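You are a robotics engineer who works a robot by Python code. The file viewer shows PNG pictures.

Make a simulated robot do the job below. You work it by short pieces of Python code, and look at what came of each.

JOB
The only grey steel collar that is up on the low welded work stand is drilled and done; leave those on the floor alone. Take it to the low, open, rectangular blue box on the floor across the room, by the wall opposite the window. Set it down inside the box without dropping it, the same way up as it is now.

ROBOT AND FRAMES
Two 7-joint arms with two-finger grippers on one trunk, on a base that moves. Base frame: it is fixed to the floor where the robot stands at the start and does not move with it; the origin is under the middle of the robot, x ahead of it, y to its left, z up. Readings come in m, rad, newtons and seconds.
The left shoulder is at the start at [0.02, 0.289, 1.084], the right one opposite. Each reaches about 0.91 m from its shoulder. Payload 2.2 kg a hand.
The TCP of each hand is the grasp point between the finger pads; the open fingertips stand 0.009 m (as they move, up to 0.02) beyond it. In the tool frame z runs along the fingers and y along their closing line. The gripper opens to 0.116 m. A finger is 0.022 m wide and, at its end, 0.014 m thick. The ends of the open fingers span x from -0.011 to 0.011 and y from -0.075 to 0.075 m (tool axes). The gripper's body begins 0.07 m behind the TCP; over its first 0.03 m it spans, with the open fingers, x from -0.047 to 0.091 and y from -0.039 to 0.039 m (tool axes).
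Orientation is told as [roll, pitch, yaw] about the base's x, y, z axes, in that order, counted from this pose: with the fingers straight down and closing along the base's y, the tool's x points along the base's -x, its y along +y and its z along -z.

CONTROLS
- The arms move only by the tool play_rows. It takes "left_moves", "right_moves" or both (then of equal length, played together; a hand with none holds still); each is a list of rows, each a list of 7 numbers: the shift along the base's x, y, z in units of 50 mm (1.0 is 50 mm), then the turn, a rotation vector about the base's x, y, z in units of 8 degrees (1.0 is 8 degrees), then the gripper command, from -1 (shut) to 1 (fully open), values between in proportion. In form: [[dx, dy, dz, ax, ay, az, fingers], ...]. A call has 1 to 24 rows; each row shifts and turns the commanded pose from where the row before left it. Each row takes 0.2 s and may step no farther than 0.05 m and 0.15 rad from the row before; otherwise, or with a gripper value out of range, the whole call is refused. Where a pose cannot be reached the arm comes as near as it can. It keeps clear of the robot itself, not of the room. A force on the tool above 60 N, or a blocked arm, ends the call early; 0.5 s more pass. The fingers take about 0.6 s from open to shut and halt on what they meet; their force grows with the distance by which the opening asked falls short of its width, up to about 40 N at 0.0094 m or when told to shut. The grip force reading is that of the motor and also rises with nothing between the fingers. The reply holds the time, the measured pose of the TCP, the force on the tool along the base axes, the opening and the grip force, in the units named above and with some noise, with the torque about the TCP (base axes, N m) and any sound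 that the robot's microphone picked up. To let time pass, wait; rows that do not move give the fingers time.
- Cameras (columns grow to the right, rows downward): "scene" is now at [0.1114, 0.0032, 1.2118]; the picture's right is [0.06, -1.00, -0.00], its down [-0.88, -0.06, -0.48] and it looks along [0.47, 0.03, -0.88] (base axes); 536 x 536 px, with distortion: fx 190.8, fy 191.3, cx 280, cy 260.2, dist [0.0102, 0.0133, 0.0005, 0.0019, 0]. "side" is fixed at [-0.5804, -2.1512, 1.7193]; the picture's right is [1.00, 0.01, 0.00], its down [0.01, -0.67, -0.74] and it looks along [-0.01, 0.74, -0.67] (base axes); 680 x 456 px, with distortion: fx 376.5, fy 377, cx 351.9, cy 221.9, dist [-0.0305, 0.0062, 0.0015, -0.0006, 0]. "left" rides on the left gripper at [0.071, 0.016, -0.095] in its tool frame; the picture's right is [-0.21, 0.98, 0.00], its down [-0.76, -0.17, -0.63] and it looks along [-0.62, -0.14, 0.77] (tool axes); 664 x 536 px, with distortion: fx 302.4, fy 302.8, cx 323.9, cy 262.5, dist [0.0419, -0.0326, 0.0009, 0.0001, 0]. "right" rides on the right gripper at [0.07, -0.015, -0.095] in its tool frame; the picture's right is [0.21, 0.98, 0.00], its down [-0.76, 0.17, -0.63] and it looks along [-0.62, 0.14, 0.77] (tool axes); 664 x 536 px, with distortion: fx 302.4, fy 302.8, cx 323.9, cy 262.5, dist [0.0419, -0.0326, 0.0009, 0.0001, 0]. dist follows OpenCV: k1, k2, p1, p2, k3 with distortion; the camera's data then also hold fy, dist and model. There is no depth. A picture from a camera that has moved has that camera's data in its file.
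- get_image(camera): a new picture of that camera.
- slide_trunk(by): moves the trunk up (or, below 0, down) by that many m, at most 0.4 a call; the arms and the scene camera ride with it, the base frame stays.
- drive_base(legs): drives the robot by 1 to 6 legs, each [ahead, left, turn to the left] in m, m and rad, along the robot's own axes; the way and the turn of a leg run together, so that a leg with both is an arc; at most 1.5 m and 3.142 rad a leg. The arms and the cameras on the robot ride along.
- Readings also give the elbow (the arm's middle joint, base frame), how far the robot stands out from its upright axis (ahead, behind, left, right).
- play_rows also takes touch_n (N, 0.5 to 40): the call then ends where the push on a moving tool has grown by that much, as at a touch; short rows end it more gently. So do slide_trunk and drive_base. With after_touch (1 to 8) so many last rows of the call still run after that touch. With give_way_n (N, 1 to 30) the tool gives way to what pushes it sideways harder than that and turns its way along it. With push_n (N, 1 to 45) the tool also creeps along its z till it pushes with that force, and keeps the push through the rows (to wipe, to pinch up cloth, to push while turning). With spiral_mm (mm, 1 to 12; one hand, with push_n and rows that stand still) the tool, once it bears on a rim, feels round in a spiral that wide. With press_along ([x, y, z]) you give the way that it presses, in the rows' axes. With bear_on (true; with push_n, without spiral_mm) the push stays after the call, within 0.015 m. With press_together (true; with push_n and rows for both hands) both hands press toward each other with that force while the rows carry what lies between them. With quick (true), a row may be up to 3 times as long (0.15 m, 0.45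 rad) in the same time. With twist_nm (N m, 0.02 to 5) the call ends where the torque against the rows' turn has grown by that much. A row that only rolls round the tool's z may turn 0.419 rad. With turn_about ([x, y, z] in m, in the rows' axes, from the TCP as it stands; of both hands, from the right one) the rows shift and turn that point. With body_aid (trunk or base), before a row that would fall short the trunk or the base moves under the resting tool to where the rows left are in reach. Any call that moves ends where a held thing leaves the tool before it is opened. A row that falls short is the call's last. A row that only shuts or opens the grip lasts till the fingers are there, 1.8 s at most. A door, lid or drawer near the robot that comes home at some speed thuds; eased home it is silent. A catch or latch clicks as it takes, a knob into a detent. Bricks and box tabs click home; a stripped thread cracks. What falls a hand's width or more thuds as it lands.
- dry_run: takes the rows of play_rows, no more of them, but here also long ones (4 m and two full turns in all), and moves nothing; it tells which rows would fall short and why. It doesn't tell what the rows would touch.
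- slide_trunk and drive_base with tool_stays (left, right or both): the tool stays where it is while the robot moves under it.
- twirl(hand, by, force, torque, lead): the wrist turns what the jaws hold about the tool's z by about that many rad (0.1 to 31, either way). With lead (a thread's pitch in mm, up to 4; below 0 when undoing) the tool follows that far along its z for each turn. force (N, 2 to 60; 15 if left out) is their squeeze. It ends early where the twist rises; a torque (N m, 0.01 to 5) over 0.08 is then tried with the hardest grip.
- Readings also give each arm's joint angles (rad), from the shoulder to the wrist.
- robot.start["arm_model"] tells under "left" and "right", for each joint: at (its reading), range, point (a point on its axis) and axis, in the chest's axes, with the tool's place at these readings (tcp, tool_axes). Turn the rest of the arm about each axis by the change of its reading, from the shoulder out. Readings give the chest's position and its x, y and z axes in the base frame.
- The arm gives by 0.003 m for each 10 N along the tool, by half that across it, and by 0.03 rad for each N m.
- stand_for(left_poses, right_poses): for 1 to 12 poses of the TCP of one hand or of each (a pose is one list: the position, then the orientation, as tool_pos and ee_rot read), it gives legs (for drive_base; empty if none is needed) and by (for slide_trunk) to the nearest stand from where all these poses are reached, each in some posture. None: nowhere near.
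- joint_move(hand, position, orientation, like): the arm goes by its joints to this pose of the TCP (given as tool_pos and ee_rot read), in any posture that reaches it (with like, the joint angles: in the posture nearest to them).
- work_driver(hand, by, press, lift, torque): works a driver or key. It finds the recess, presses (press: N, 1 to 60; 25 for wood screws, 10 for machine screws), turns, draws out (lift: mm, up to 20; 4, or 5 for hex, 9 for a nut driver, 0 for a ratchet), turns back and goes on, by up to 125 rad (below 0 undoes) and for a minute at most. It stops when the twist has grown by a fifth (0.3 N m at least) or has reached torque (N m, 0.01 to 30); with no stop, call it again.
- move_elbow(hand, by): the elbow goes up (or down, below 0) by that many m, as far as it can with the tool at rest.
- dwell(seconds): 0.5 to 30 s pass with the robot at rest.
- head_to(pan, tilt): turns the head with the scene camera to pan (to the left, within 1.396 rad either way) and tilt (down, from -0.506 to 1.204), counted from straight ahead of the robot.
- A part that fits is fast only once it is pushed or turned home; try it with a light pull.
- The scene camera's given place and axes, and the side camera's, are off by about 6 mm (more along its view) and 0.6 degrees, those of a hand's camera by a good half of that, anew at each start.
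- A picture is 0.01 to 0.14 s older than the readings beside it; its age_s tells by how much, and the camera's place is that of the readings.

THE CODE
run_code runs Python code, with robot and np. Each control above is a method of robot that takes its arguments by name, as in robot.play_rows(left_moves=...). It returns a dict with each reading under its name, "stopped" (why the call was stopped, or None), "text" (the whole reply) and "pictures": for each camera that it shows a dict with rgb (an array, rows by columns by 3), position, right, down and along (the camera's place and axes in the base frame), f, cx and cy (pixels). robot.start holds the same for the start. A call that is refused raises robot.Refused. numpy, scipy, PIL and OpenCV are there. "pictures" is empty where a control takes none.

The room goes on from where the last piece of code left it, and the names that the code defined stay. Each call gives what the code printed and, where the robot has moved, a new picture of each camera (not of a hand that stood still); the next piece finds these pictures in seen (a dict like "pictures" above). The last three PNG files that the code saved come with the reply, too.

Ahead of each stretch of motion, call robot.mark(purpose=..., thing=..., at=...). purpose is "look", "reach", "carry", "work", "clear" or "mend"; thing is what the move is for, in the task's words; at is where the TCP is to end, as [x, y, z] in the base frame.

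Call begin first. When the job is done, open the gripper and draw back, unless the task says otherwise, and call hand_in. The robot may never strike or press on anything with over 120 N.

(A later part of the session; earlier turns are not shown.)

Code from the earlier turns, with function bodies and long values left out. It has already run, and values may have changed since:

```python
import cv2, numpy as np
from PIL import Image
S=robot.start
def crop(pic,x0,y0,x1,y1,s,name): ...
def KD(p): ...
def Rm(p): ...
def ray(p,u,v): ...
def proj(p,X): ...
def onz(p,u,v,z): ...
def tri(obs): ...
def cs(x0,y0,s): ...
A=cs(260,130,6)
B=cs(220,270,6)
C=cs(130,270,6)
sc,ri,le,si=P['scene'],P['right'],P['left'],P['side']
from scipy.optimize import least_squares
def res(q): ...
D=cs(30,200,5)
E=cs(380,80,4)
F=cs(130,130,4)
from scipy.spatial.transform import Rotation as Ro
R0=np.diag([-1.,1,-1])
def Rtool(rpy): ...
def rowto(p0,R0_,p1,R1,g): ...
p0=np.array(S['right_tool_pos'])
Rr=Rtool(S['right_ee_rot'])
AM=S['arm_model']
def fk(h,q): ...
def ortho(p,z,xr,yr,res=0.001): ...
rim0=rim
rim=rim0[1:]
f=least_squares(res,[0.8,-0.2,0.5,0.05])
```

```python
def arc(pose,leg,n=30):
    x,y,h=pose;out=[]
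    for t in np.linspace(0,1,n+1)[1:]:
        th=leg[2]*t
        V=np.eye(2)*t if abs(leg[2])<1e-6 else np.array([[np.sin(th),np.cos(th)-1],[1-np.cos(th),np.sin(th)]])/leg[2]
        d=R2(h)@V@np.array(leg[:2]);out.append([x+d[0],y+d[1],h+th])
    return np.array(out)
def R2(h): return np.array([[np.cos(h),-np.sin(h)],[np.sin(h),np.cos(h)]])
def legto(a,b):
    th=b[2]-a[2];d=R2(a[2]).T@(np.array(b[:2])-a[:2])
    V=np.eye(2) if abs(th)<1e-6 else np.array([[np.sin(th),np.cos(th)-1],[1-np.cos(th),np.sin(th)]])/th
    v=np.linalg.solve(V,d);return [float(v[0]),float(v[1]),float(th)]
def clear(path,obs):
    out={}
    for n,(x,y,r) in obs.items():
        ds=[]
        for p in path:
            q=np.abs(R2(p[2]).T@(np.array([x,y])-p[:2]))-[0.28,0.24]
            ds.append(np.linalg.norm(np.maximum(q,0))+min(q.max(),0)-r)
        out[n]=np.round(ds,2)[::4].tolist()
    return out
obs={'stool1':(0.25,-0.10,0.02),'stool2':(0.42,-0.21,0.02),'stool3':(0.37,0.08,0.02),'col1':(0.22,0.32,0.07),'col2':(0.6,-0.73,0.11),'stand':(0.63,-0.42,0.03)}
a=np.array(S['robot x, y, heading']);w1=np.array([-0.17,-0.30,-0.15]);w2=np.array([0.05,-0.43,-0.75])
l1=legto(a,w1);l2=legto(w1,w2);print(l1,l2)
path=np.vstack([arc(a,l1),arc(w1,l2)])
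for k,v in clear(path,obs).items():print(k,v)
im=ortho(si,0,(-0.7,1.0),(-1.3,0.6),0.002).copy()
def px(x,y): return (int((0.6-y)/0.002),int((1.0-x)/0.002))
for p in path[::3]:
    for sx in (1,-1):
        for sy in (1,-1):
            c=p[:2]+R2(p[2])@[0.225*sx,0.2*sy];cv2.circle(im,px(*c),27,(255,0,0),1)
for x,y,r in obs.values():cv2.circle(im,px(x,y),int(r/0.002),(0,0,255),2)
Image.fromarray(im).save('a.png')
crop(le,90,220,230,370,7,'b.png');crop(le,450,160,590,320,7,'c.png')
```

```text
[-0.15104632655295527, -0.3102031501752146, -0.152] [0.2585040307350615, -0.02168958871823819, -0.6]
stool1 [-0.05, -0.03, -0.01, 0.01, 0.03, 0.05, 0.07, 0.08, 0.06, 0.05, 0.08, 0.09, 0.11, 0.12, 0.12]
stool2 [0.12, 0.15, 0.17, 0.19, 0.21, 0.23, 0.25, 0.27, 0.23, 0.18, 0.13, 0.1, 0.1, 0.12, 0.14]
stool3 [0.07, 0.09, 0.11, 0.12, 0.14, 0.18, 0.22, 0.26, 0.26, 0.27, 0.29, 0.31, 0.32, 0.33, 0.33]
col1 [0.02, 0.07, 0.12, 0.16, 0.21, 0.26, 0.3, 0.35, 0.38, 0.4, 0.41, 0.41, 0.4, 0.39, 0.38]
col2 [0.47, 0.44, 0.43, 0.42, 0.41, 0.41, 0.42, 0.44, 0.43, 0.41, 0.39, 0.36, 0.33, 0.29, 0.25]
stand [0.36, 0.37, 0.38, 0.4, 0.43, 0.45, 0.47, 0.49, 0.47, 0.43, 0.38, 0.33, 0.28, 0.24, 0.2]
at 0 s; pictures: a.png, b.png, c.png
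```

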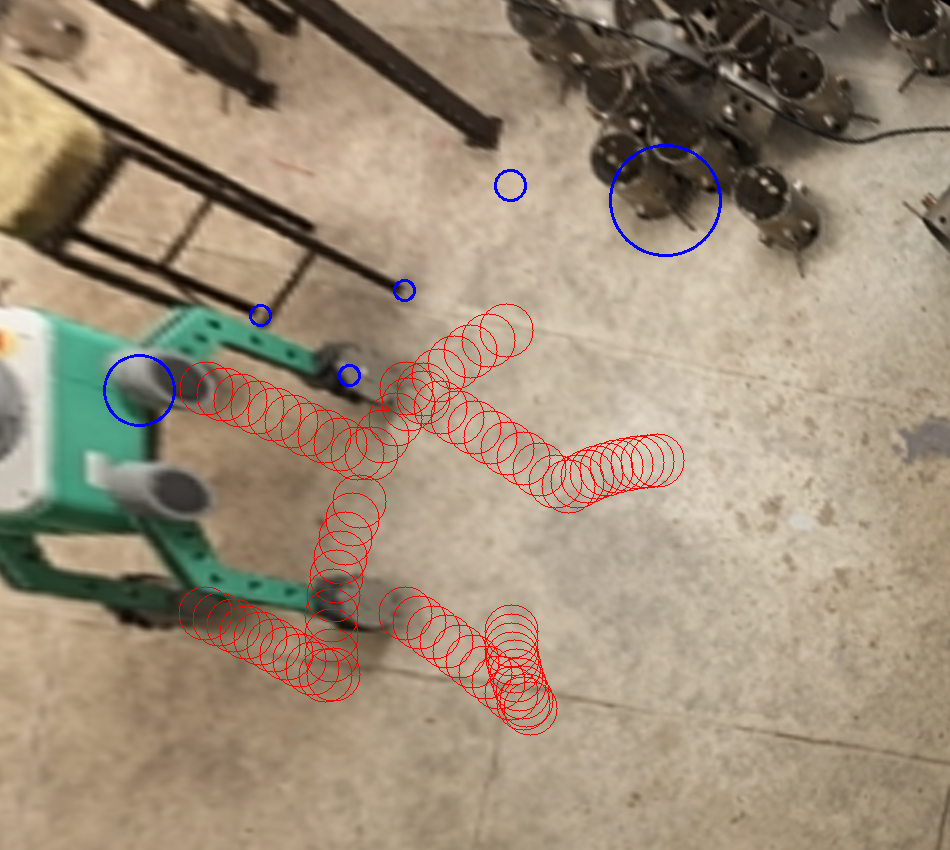

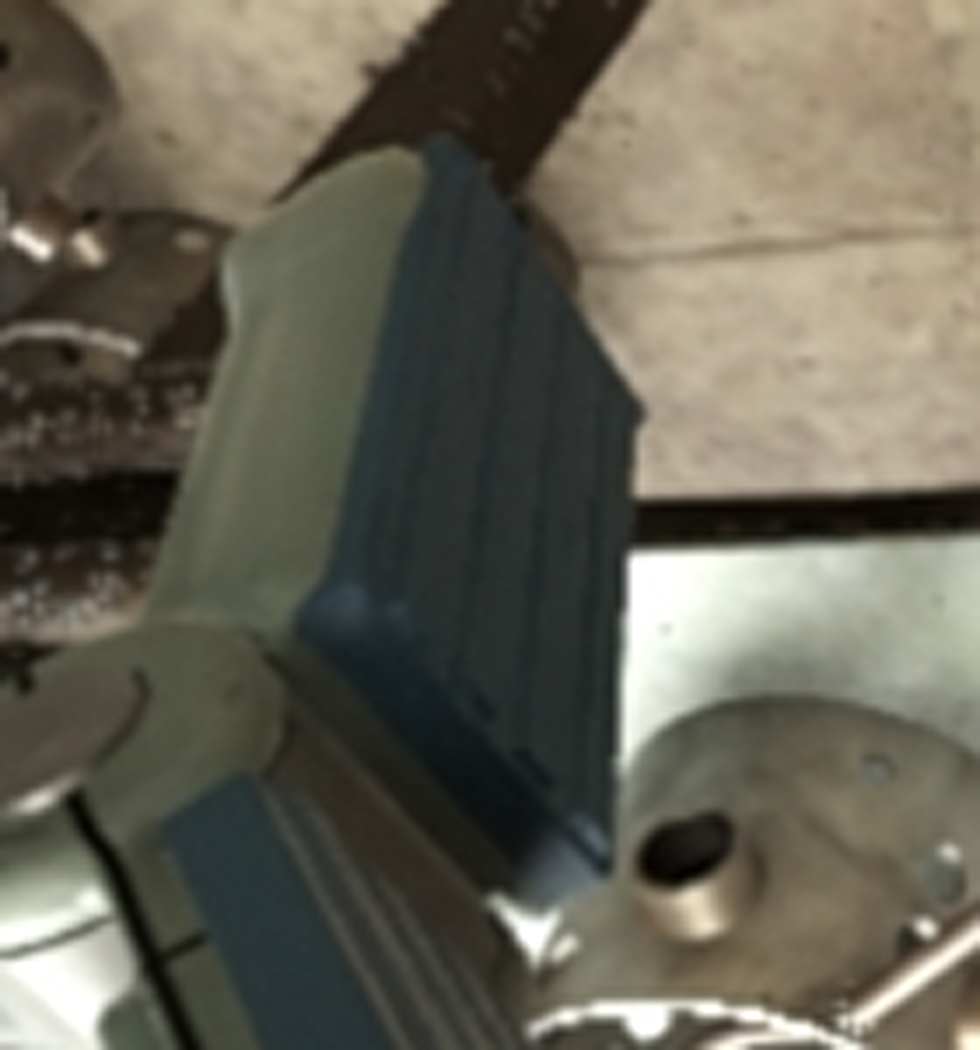

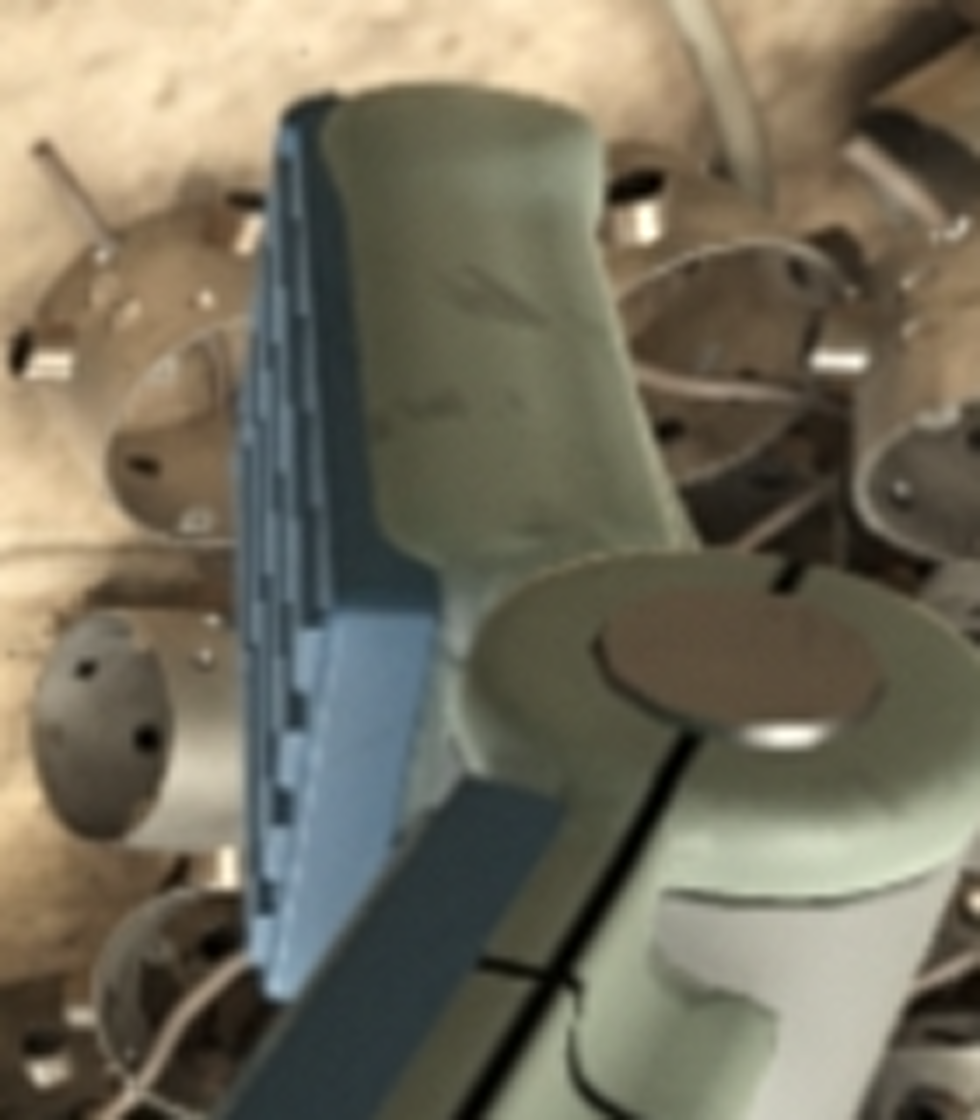

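```python
def toolcam(p,r,h='left'):
    R=Rtool(r[h+'_ee_rot']);q=dict(p);q['position']=R.T@(p['position']-np.array(r[h+'_tool_pos']))
    for k in('right','down','along'):q[k]=R.T@p[k]
    return q
tc=toolcam(le,S);print(tc['position'])
def onax(p,u,v,i,val):
    o,d=ray(p,u,v); return o+d*(val-o[i])/d[i]
G=cs(90,220,7);H=cs(450,160,7)
print([onax(tc,*G(*q),1,-0.0573) for q in [(460,140),(643,410),(612,868),(350,600)]])
print([onax(tc,*H(*q),1,0.0573) for q in [(283,120),(235,450),(248,960),(305,632)]])
print([onax(tc,*G(*q),0,0.011) for q in [(460,140),(350,600),(255,775),(480,1045)]])
print([onax(tc,*H(*q),0,0.011) for q in [(285,120),(312,630),(462,780),(240,1115)]])
robot.mark(purpose='reach',thing='grey steel collar on the work stand',at=[0.805,-0.199,0.52])
r=robot.drive_base(legs=[l1,l2]);print(r['text'])
```

```text
[ 0.072   0.0151 -0.0944]
[array([ 0.0242, -0.0573, -0.0054]), array([ 0.0056, -0.0573, -0.0058]), array([-0.0071, -0.0573, -0.0273]), array([ 0.0149, -0.0573, -0.0285])]
[array([ 0.0216,  0.0573, -0.0021]), array([ 0.0035,  0.0573, -0.0017]), array([-0.0244,  0.0573, -0.0108]), array([-0.0009,  0.0573, -0.0113])]
[array([ 0.011 , -0.0772,  0.0191]), array([ 0.011 , -0.0623, -0.024 ]), array([ 0.011 , -0.0613, -0.0345]), array([ 0.011 , -0.043 , -0.0501])]
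[array([0.011 , 0.0663, 0.0172]), array([ 0.011 ,  0.0507, -0.0248]), array([ 0.011 ,  0.052 , -0.0344]), array([ 0.011,  0.039, -0.048])]
clock: 4.2
left_tool_pos: [0.4571, -0.6696, 0.7167]
left_ee_rot: [0.001, 0.002, -0.748]
left_wrist_force: [0.6, 0.2, 1.1]
left_wrist_torque: [0.0, 0.04, 0.02]
left_width: 0.1145
left_grasp_force: 0.1
left_joint angles: [2.08, -0.23, 0.309, 1.731, -0.456, -0.375, 0.777]
left_elbow: [0.4318, -0.517, 1.2312]
right_tool_pos: [0.1444, -0.8919, 0.7338]
right_ee_rot: [0.003, 0.003, -0.75]
right_wrist_force: [0.3, 0.7, -0.2]
right_wrist_torque: [0.01, 0.03, 0.03]
right_width: 0.1147
right_grasp_force: 0.0
right_joint angles: [2.215, -0.04, 0.021, 2.15, 0.145, -0.061, -0.099]
right_elbow: [0.1044, -0.8529, 1.2778]
trunk travel left (down, up): [-0.227, 0.263]
robot x, y, heading: [0.052, -0.4284, -0.755]
stands out: [0.522, 0.312, 0.357, 0.349]
chest position: [0.0509, -0.4313, 1.0834]
chest axes: [[0.732, -0.6813, -0.0047], [0.6813, 0.732, 0.0009], [0.0028, -0.0038, 1.0]]
head pan, tilt: [0.063, 1.07]
at 4 s; pictures: scene, right, left, side
```

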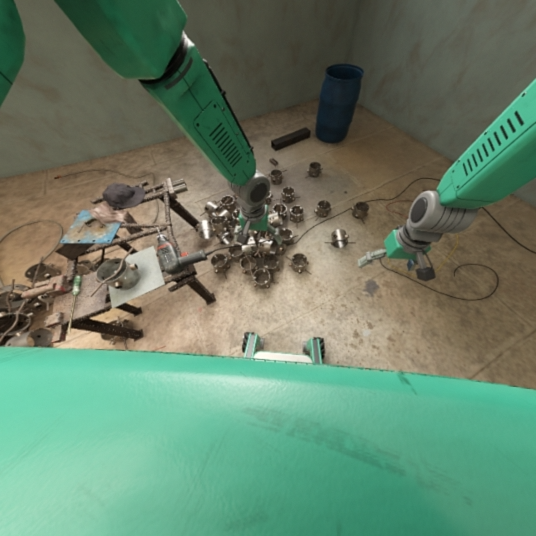

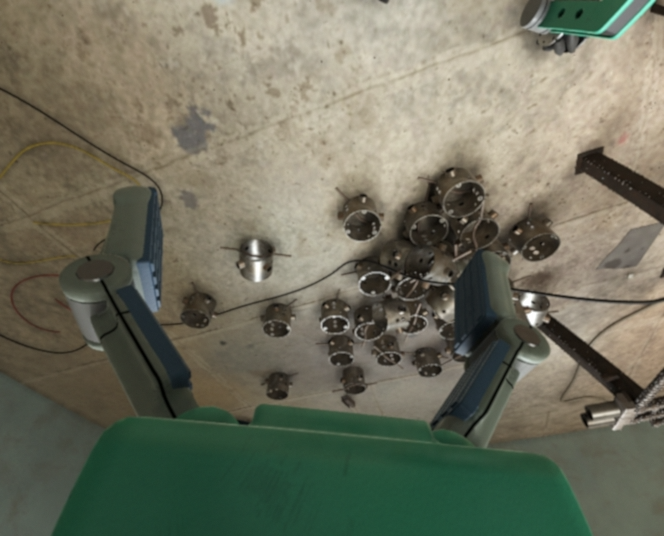

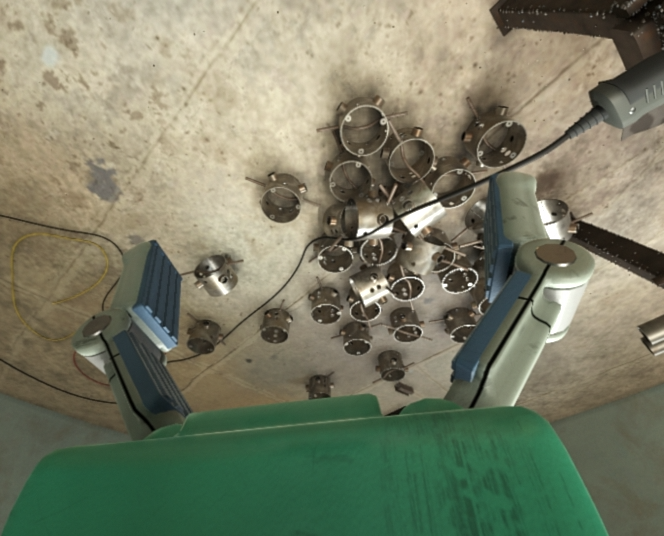

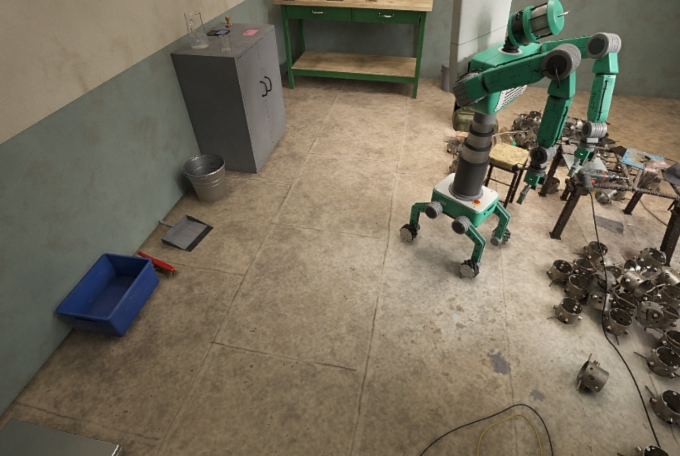

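```python
last=r;P1=dict(seen)
def rows_to(r,p1,rpy1,g0,g1,h='left',vmax=0.045,wmax=0.13,nmin=3,via=None):
    p0=np.array(r[h+'_tool_pos']);Ra=Rtool(r[h+'_ee_rot']);Rb=Rtool(rpy1) if np.ndim(rpy1)==1 else rpy1;p1=np.array(p1,float)
    rv=Ro.from_matrix(Rb@Ra.T).as_rotvec();c=(p0+p1)/2 if via is None else np.array(via)
    for n in range(nmin,25):
        w=np.minimum(1,np.minimum(np.arange(1,n+1),np.arange(n,0,-1))/3.);s=np.r_[0,np.cumsum(w)/w.sum()]
        pts=((1-s)**2)[:,None]*p0+(2*s*(1-s))[:,None]*c+(s**2)[:,None]*p1;d=np.diff(pts,axis=0)
        if np.linalg.norm(d,axis=1).max()<=vmax and np.diff(s).max()*np.linalg.norm(rv)<=wmax:break
    return [[float(x) for x in np.r_[d[i]/0.05,np.degrees(rv)*(s[i+1]-s[i])/8,g0+(g1-g0)*s[i+1]]] for i in range(n)]
rows=rows_to(last,[0.846,-0.172,0.717],[0,0,np.radians(-58)],1,-0.35)
print(len(rows),robot.dry_run(left_moves=rows)['text'])
print(robot.dry_run(left_moves=rows+[[0,0,-2,0,0,0,-0.35]])['text'])
s1=seen['scene'];crop(s1,60,210,200,330,7,'a.png')
Image.fromarray(np.hstack([ortho(p,0.543,(0.64,0.94),(-0.33,-0.07),0.0005) for p in (sc,s1)])).save('b.png')
crop(seen['side'],490,110,640,230,7,'c.png')
```

```text
17 every row is in reach
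every row is in reach
at 4 s; pictures: scene, side, a.png, b.png, c.png
```

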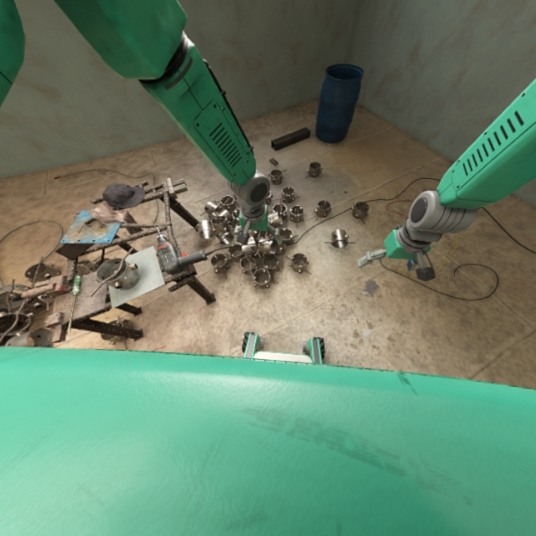

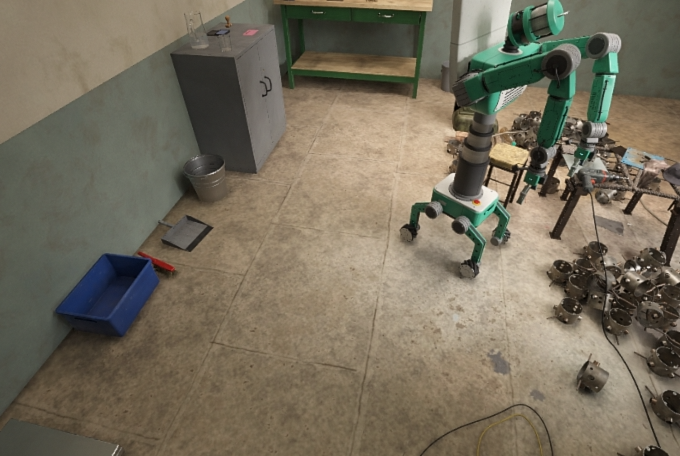

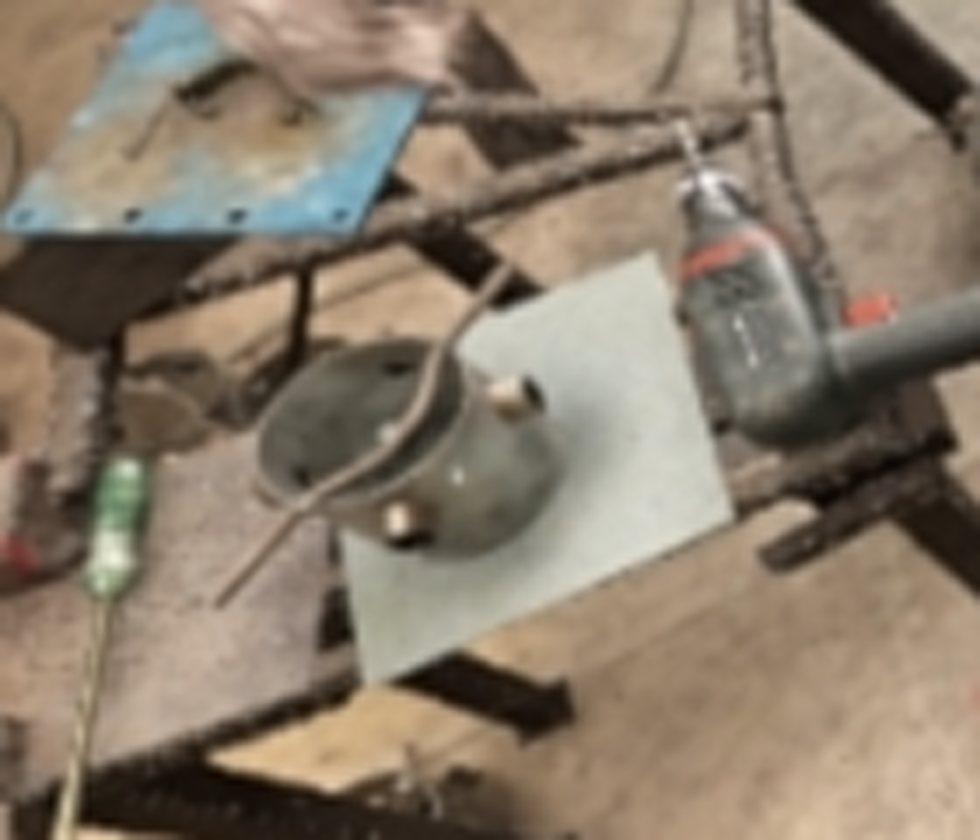

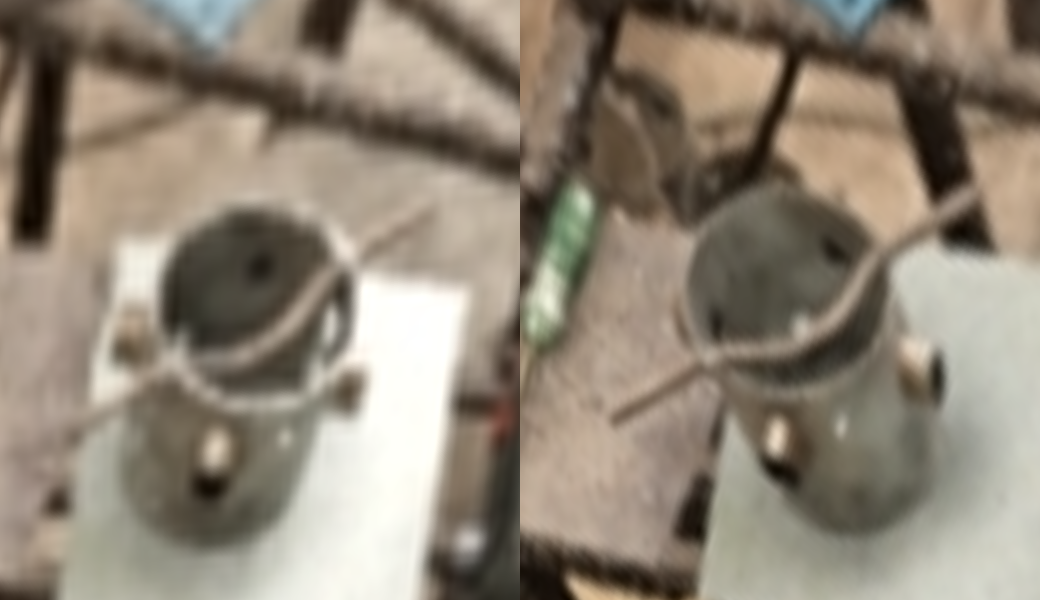

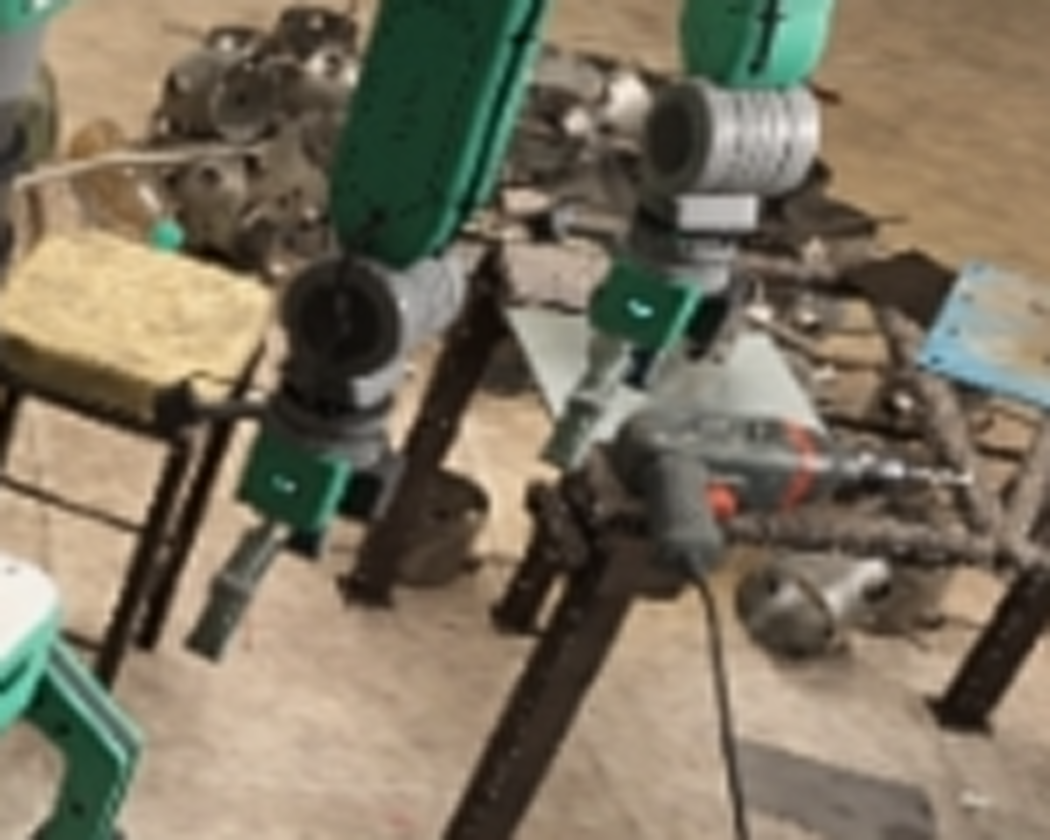

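```python
robot.mark(purpose='reach',thing='grey steel collar on the work stand',at=[0.847,-0.171,0.528])
rows=rows_to(last,[0.847,-0.171,0.68],[0,0,np.radians(-58)],1,-0.35)
last=robot.play_rows(left_moves=rows);print(last['text'])
```

```text
clock: 8.0
left_tool_pos: [0.8493, -0.1703, 0.6798]
left_ee_rot: [-0.006, -0.001, -1.016]
left_wrist_force: [-0.3, -0.1, -0.6]
left_wrist_torque: [-0.02, 0.03, 0.02]
left_width: 0.0382
left_grasp_force: 0.2
left_joint angles: [1.957, 1.112, 0.182, 1.169, -0.794, -0.768, -0.679]
left_elbow: [0.6026, -0.1069, 1.1195]
right_tool_pos: [0.1459, -0.8899, 0.7337]
right_ee_rot: [0.001, 0.002, -0.749]
right_wrist_force: [0.0, 0.1, 0.0]
right_wrist_torque: [0.06, -0.01, 0.0]
right_width: 0.1147
right_grasp_force: 0.1
right_joint angles: [2.213, -0.031, 0.017, 2.149, 0.141, -0.063, -0.105]
right_elbow: [0.1019, -0.8538, 1.2767]
left joints allow a turn about the tool's z of: [2.443, -4.538]
trunk travel left (down, up): [-0.227, 0.263]
robot x, y, heading: [0.0519, -0.4284, -0.755]
stands out: [0.467, 0.314, 0.791, 0.348]
chest position: [0.054, -0.4273, 1.083]
chest axes: [[0.7323, -0.681, -0.0037], [0.681, 0.7323, -0.0032], [0.0049, -0.0001, 1.0]]
head pan, tilt: [0.063, 1.07]
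at 8 s; pictures: scene, left, side
```

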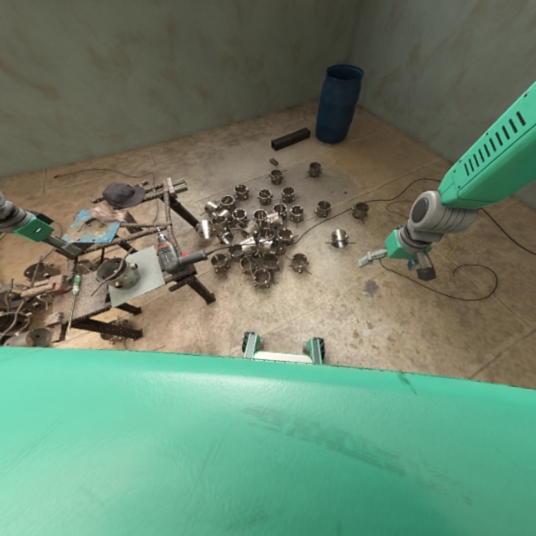

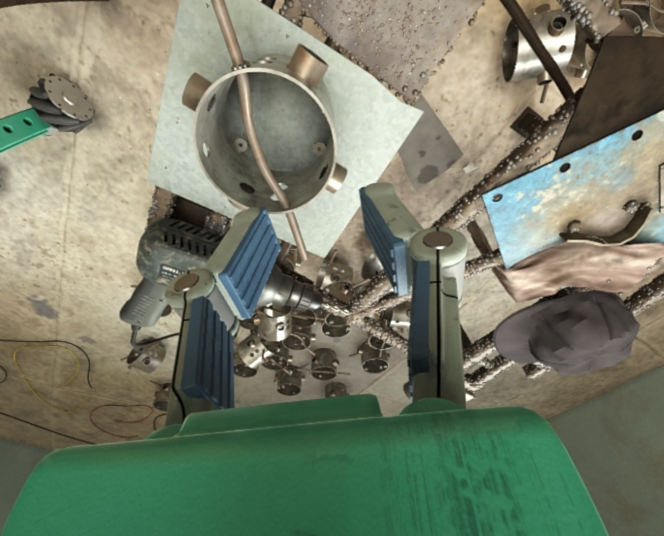

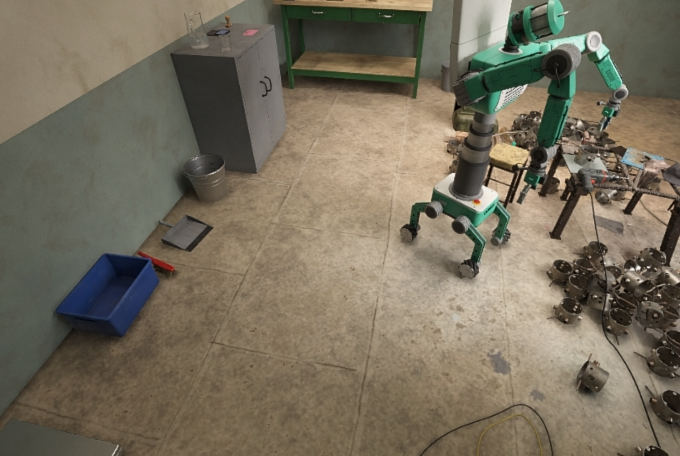

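```python
L2=seen['left'];r2=last
crop(L2,160,10,380,280,4,'a.png')
Image.fromarray(np.hstack([ortho(L2,z,(0.68,0.93),(-0.32,-0.08),0.0004) for z in (0.543,0.513)])).save('b.png')
crop(L2,190,170,450,340,5,'c.png')
print(tri([(L2,421,110),(le,*C(773,607))]),tri([(L2,148,180),(ri,*B(277,97))]),tri([(L2,304,260),(ri,*B(228,706))]))
```

```text
(array([ 0.9344, -0.1433,  0.4557]), [array([-3.1,  2.6]), array([1.6, 0.3])]) (array([ 0.686 , -0.3079,  0.4516]), [array([0.2, 1.1]), array([ 0.7, -0.3])]) (array([ 0.87  , -0.2939,  0.5336]), [array([0. , 0.4]), array([ 0.2, -0.1])])
at 8 s; pictures: a.png, b.png, c.png
```

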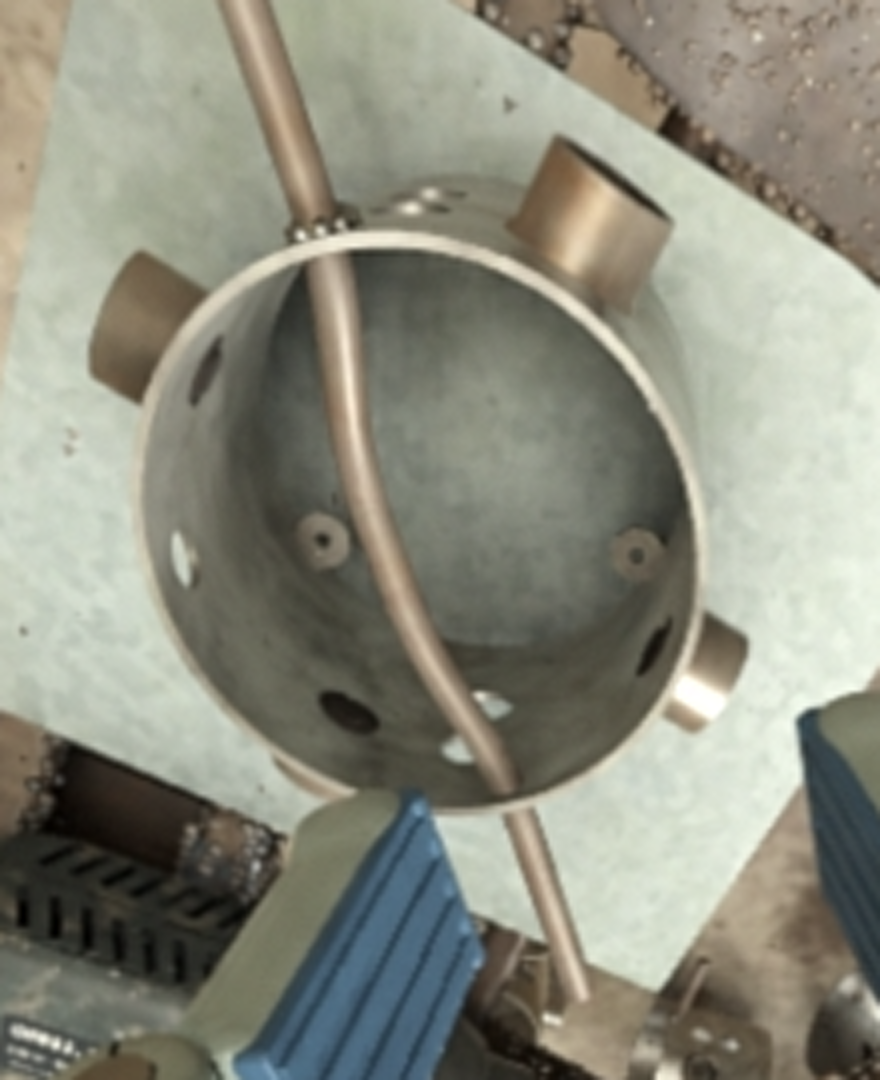

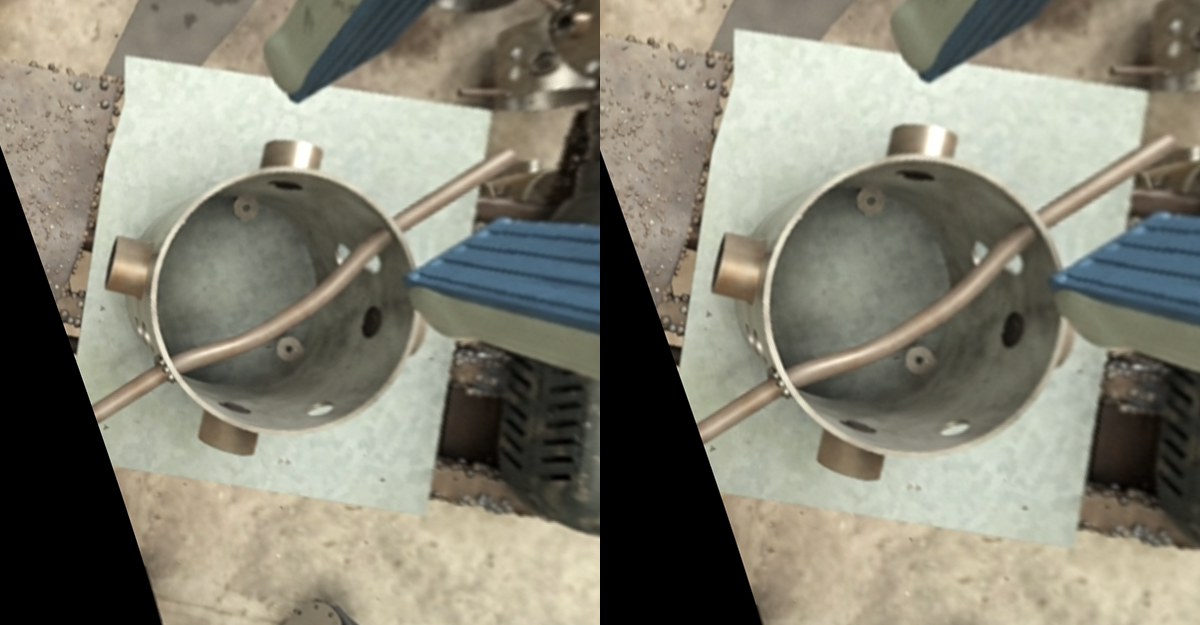

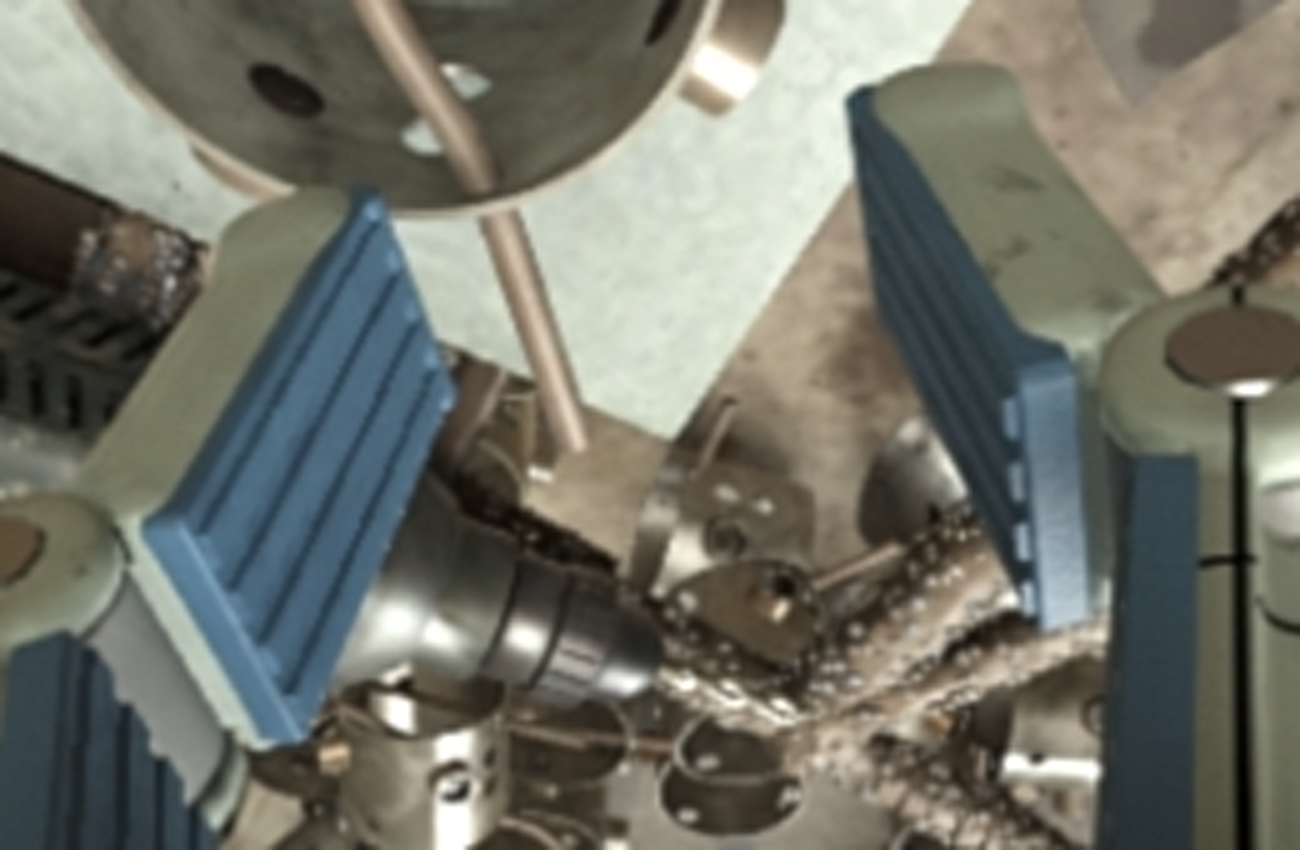

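```python
last=robot.slide_trunk(by=-0.09);print(last['text'])
L3=robot.get_image(camera='left');print(L3.keys())
L3=L3['pictures']['left'] if 'pictures' in L3 else L3
r3=last
crop(L3,60,20,460,340,3,'a.png')
```

```text
clock: 10.2
left_tool_pos: [0.8482, -0.17, 0.5896]
left_ee_rot: [-0.003, 0.001, -1.014]
left_wrist_force: [-0.1, -1.1, 0.1]
left_wrist_torque: [0.01, 0.0, -0.03]
left_width: 0.0382
left_grasp_force: 0.0
left_joint angles: [1.955, 1.11, 0.185, 1.171, -0.805, -0.766, -0.667]
left_elbow: [0.6013, -0.1047, 1.0261]
right_tool_pos: [0.1458, -0.891, 0.6433]
right_ee_rot: [0.001, 0.002, -0.749]
right_wrist_force: [-0.5, 0.3, -0.8]
right_wrist_torque: [0.02, 0.01, -0.02]
right_width: 0.1147
right_grasp_force: 0.1
right_joint angles: [2.211, -0.033, 0.019, 2.145, 0.147, -0.063, -0.108]
right_elbow: [0.104, -0.8537, 1.1836]
trunk travel left (down, up): [-0.137, 0.353]
robot x, y, heading: [0.0519, -0.4284, -0.755]
stands out: [0.467, 0.314, 0.789, 0.348]
chest position: [0.0537, -0.4279, 0.992]
chest axes: [[0.7322, -0.6811, -0.0037], [0.6811, 0.7322, -0.0032], [0.0049, -0.0002, 1.0]]
head pan, tilt: [0.063, 1.002]
dict_keys(['stopped', 'text', 'taken', 'pictures'])
at 10 s; pictures: scene, right, left, side, a.png
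```

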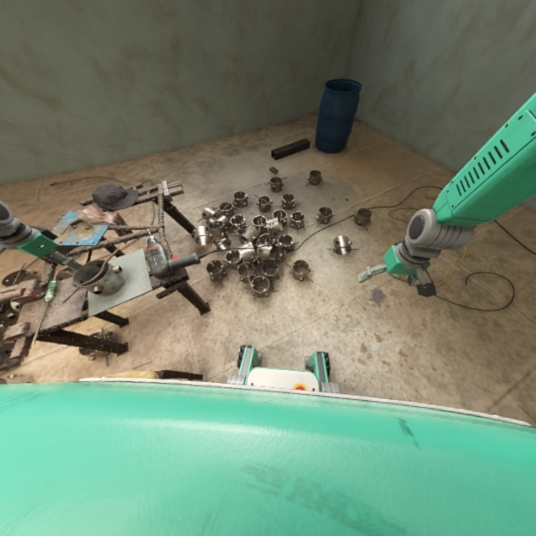

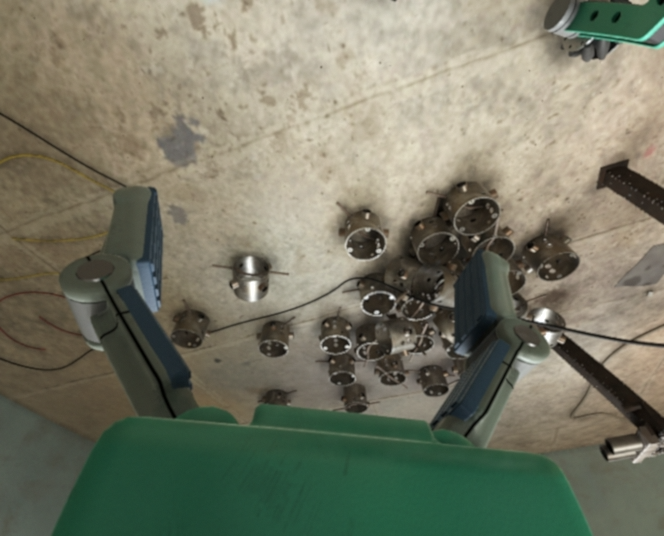

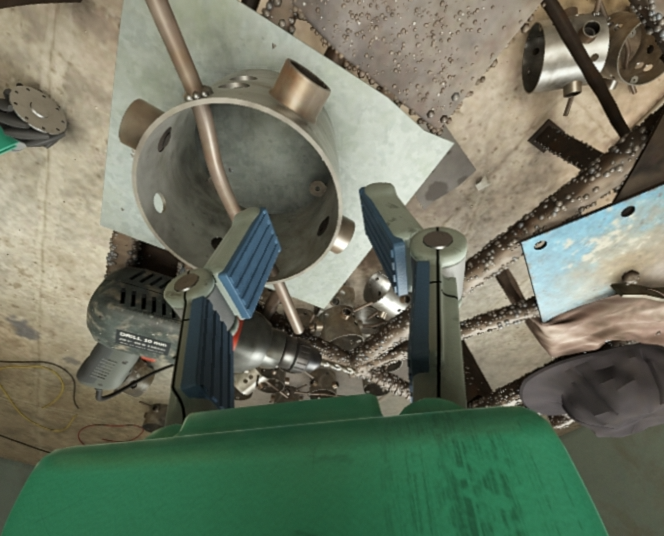

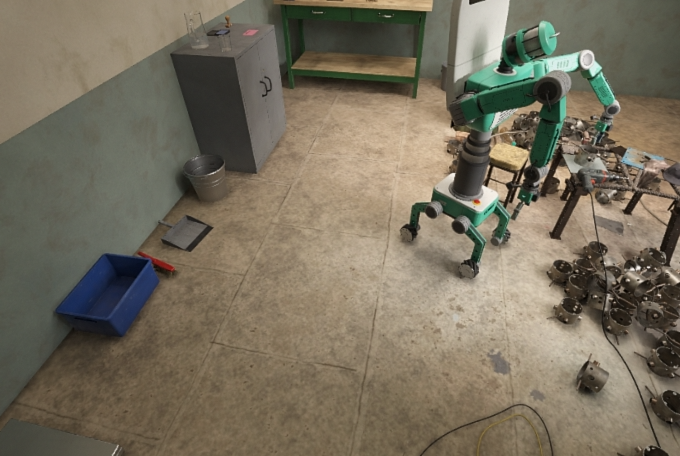

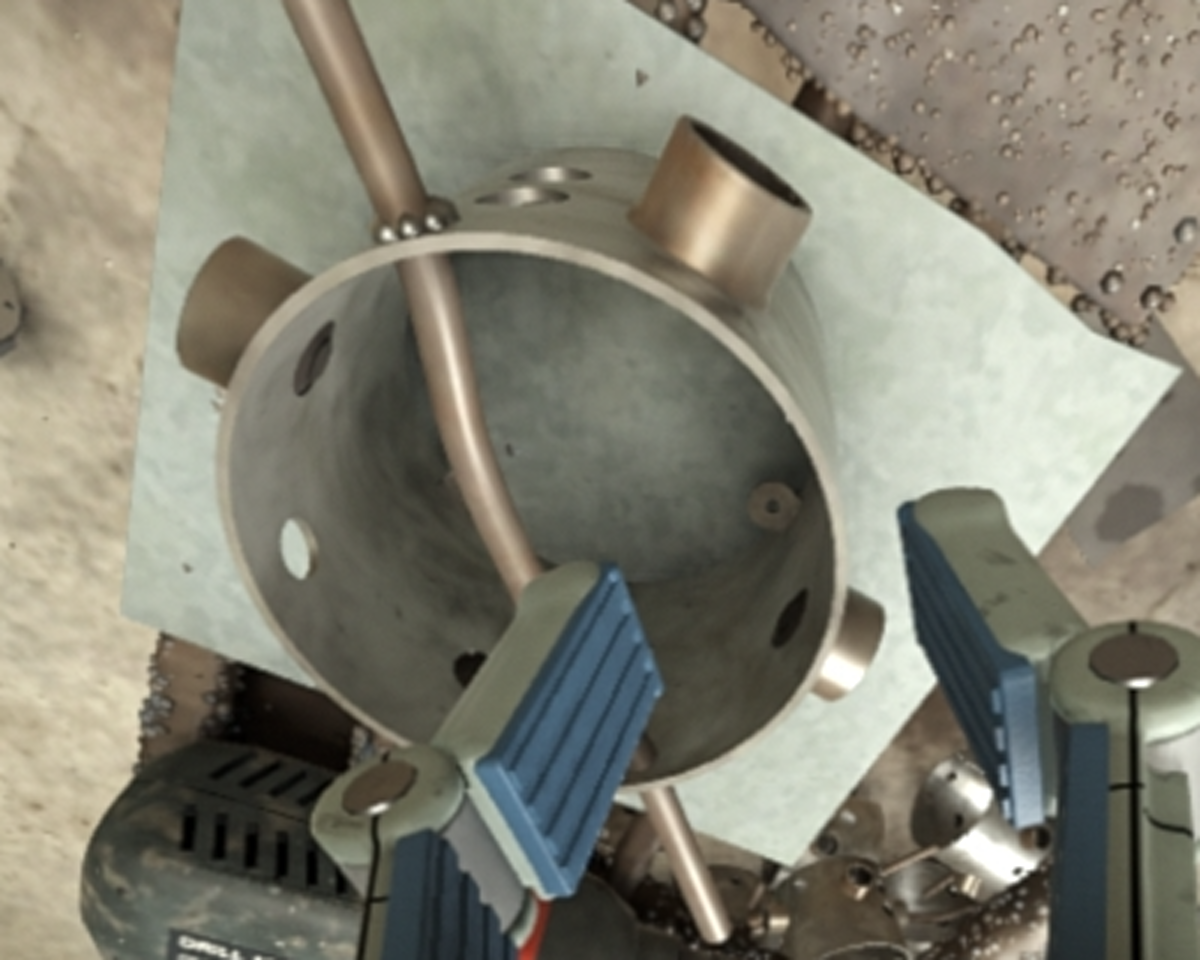

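```python
I=cs(160,10,4);J=cs(60,20,3);Kc=cs(190,170,5)
rim=[(L2,[I(*q) for q in [(400,239),(300,254),(210,310),(155,390),(137,490),(155,600),(210,695),(300,772),(480,810),(580,785),(660,712),(698,600),(694,490),(655,395),(580,310),(490,258)]]),
(L3,[J(*q) for q in [(500,241),(400,252),(300,298),(240,380),(223,470),(243,570),(300,665),(380,732),(700,773),(790,708),(838,600),(830,500),(785,400),(700,315),(600,262)]])]
f=least_squares(res,[0.8,-0.2,0.54,0.05]);print(f.x,np.array(f.fun)*1000)
cc=f.x.copy()
R3=Rtool(r3['left_ee_rot']);print('centre in tool',R3.T@(cc[:3]-r3['left_tool_pos']))
tc=toolcam(L3,r3);print(tc['position'])
for z in (0.014,0.018,0.022):
    print(z,[onax(tc,*Kc(*q),2,z) for q in [(376,192),(458,392),(848,100),(885,325)]])
print([onax(tc,*Kc(*q),0,0.016) for q in [(376,192),(182,530),(848,100),(1015,372)]])
for z in (0.513,):
    for q in [(748,163),(868,660)]:
        X=onz(L3,*J(*q),z)-cc[:3];print(np.degrees(np.arctan2(X[1],X[0])),np.hypot(*X[:2]))
print(tri([(L2,*I(636,555)),(L3,*J(773,506))]),tri([(L2,*I(508,104)),(L3,*J(641,77))]))
```

```text
[ 0.8096 -0.1966  0.5373  0.0546] [-0.2109 -0.4488 -0.527  -0.2896 -0.4319  0.2038  0.4572  0.5013 -0.9423
  0.1922 -0.0314 -0.9734 -0.4154 -0.1302 -0.107  -0.1307  0.5653  0.1591
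  0.386  -0.0568 -0.3967 -0.3607  0.327   0.2597  0.4211  0.1667  0.0734
 -0.0513  0.5518  0.6055  0.634 ]
centre in tool [-0.0022 -0.0466  0.0524]
[ 0.0704  0.0159 -0.0953]
0.014 [array([ 0.0162, -0.0203,  0.014 ]), array([-0.0045, -0.0199,  0.014 ]), array([0.0159, 0.0183, 0.014 ]), array([-0.0056,  0.0184,  0.014 ])]
0.018 [array([ 0.0142, -0.0216,  0.018 ]), array([-0.0072, -0.0212,  0.018 ]), array([0.0139, 0.0184, 0.018 ]), array([-0.0084,  0.0185,  0.018 ])]
0.022 [array([ 0.0123, -0.0229,  0.022 ]), array([-0.0099, -0.0225,  0.022 ]), array([0.0119, 0.0185, 0.022 ]), array([-0.0112,  0.0186,  0.022 ])]
[array([ 0.016 , -0.0204,  0.0145]), array([ 0.016 , -0.0268, -0.0253]), array([0.016 , 0.0183, 0.0138]), array([ 0.016 ,  0.0245, -0.0241])]
77.30823053683989 0.07264227104744145
-9.91977844726699 0.0725571353202965
(array([ 0.8557, -0.2075,  0.4541]), [array([0.6, 0. ]), array([-0.8, -0. ])]) (array([ 0.796 , -0.1317,  0.4103]), [array([-0.1, -0. ]), array([0.1, 0.1])])
at 10 s; pictures: none, as the robot has not moved
```

```python
tc0=toolcam(le,S)
crop(L3,150,170,480,430,4,'a.png');crop(le,50,160,620,450,2.4,'b.png')
for nm,t,pts in (('open',tc0,[(93,328),(555,254),(126,331),(516,271),(181,408),(455,368)]),('now',tc,[(185,283),(436,240),(203,297),(414,262),(195,385),(412,370)])):
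    print(nm,[onax(t,*q,0,0.016)[1:] for q in pts])
for roll in (0,10,15,20):
    Rg=Rtool([np.radians(-roll),0,np.radians(-57)])
    print(roll,Rg[:,2],robot.dry_run(left_moves=rows_to(last,[0.858,-0.170,0.527],Rg,-0.35,-0.35))['text'])
```

```text
open [array([-0.0677, -0.0365]), array([ 0.0595, -0.0356]), array([-0.0549, -0.0397]), array([ 0.049 , -0.0393]), array([-0.028 , -0.0641]), array([ 0.0279, -0.0621])]
now [array([-0.0404, -0.0254]), array([ 0.0361, -0.0257]), array([-0.0317, -0.0333]), array([ 0.0284, -0.0334]), array([-0.0243, -0.061 ]), array([ 0.021 , -0.0636])]
0 [ 0.  0. -1.] every row is in reach
10 [-0.1456 -0.0946 -0.9848] every row is in reach
15 [-0.2171 -0.141  -0.9659] every row is in reach
20 [-0.2868 -0.1863 -0.9397] left hand would fall short: row 4 (row 4: the arm is stretched; short by 0.008 m and 0.035 rad; the last pose is in reach with the trunk moved by -0.05 m; with body_aid the robot looks for a place from which the rows are in reach)
at 10 s; pictures: scene, side, a.png, b.png
```

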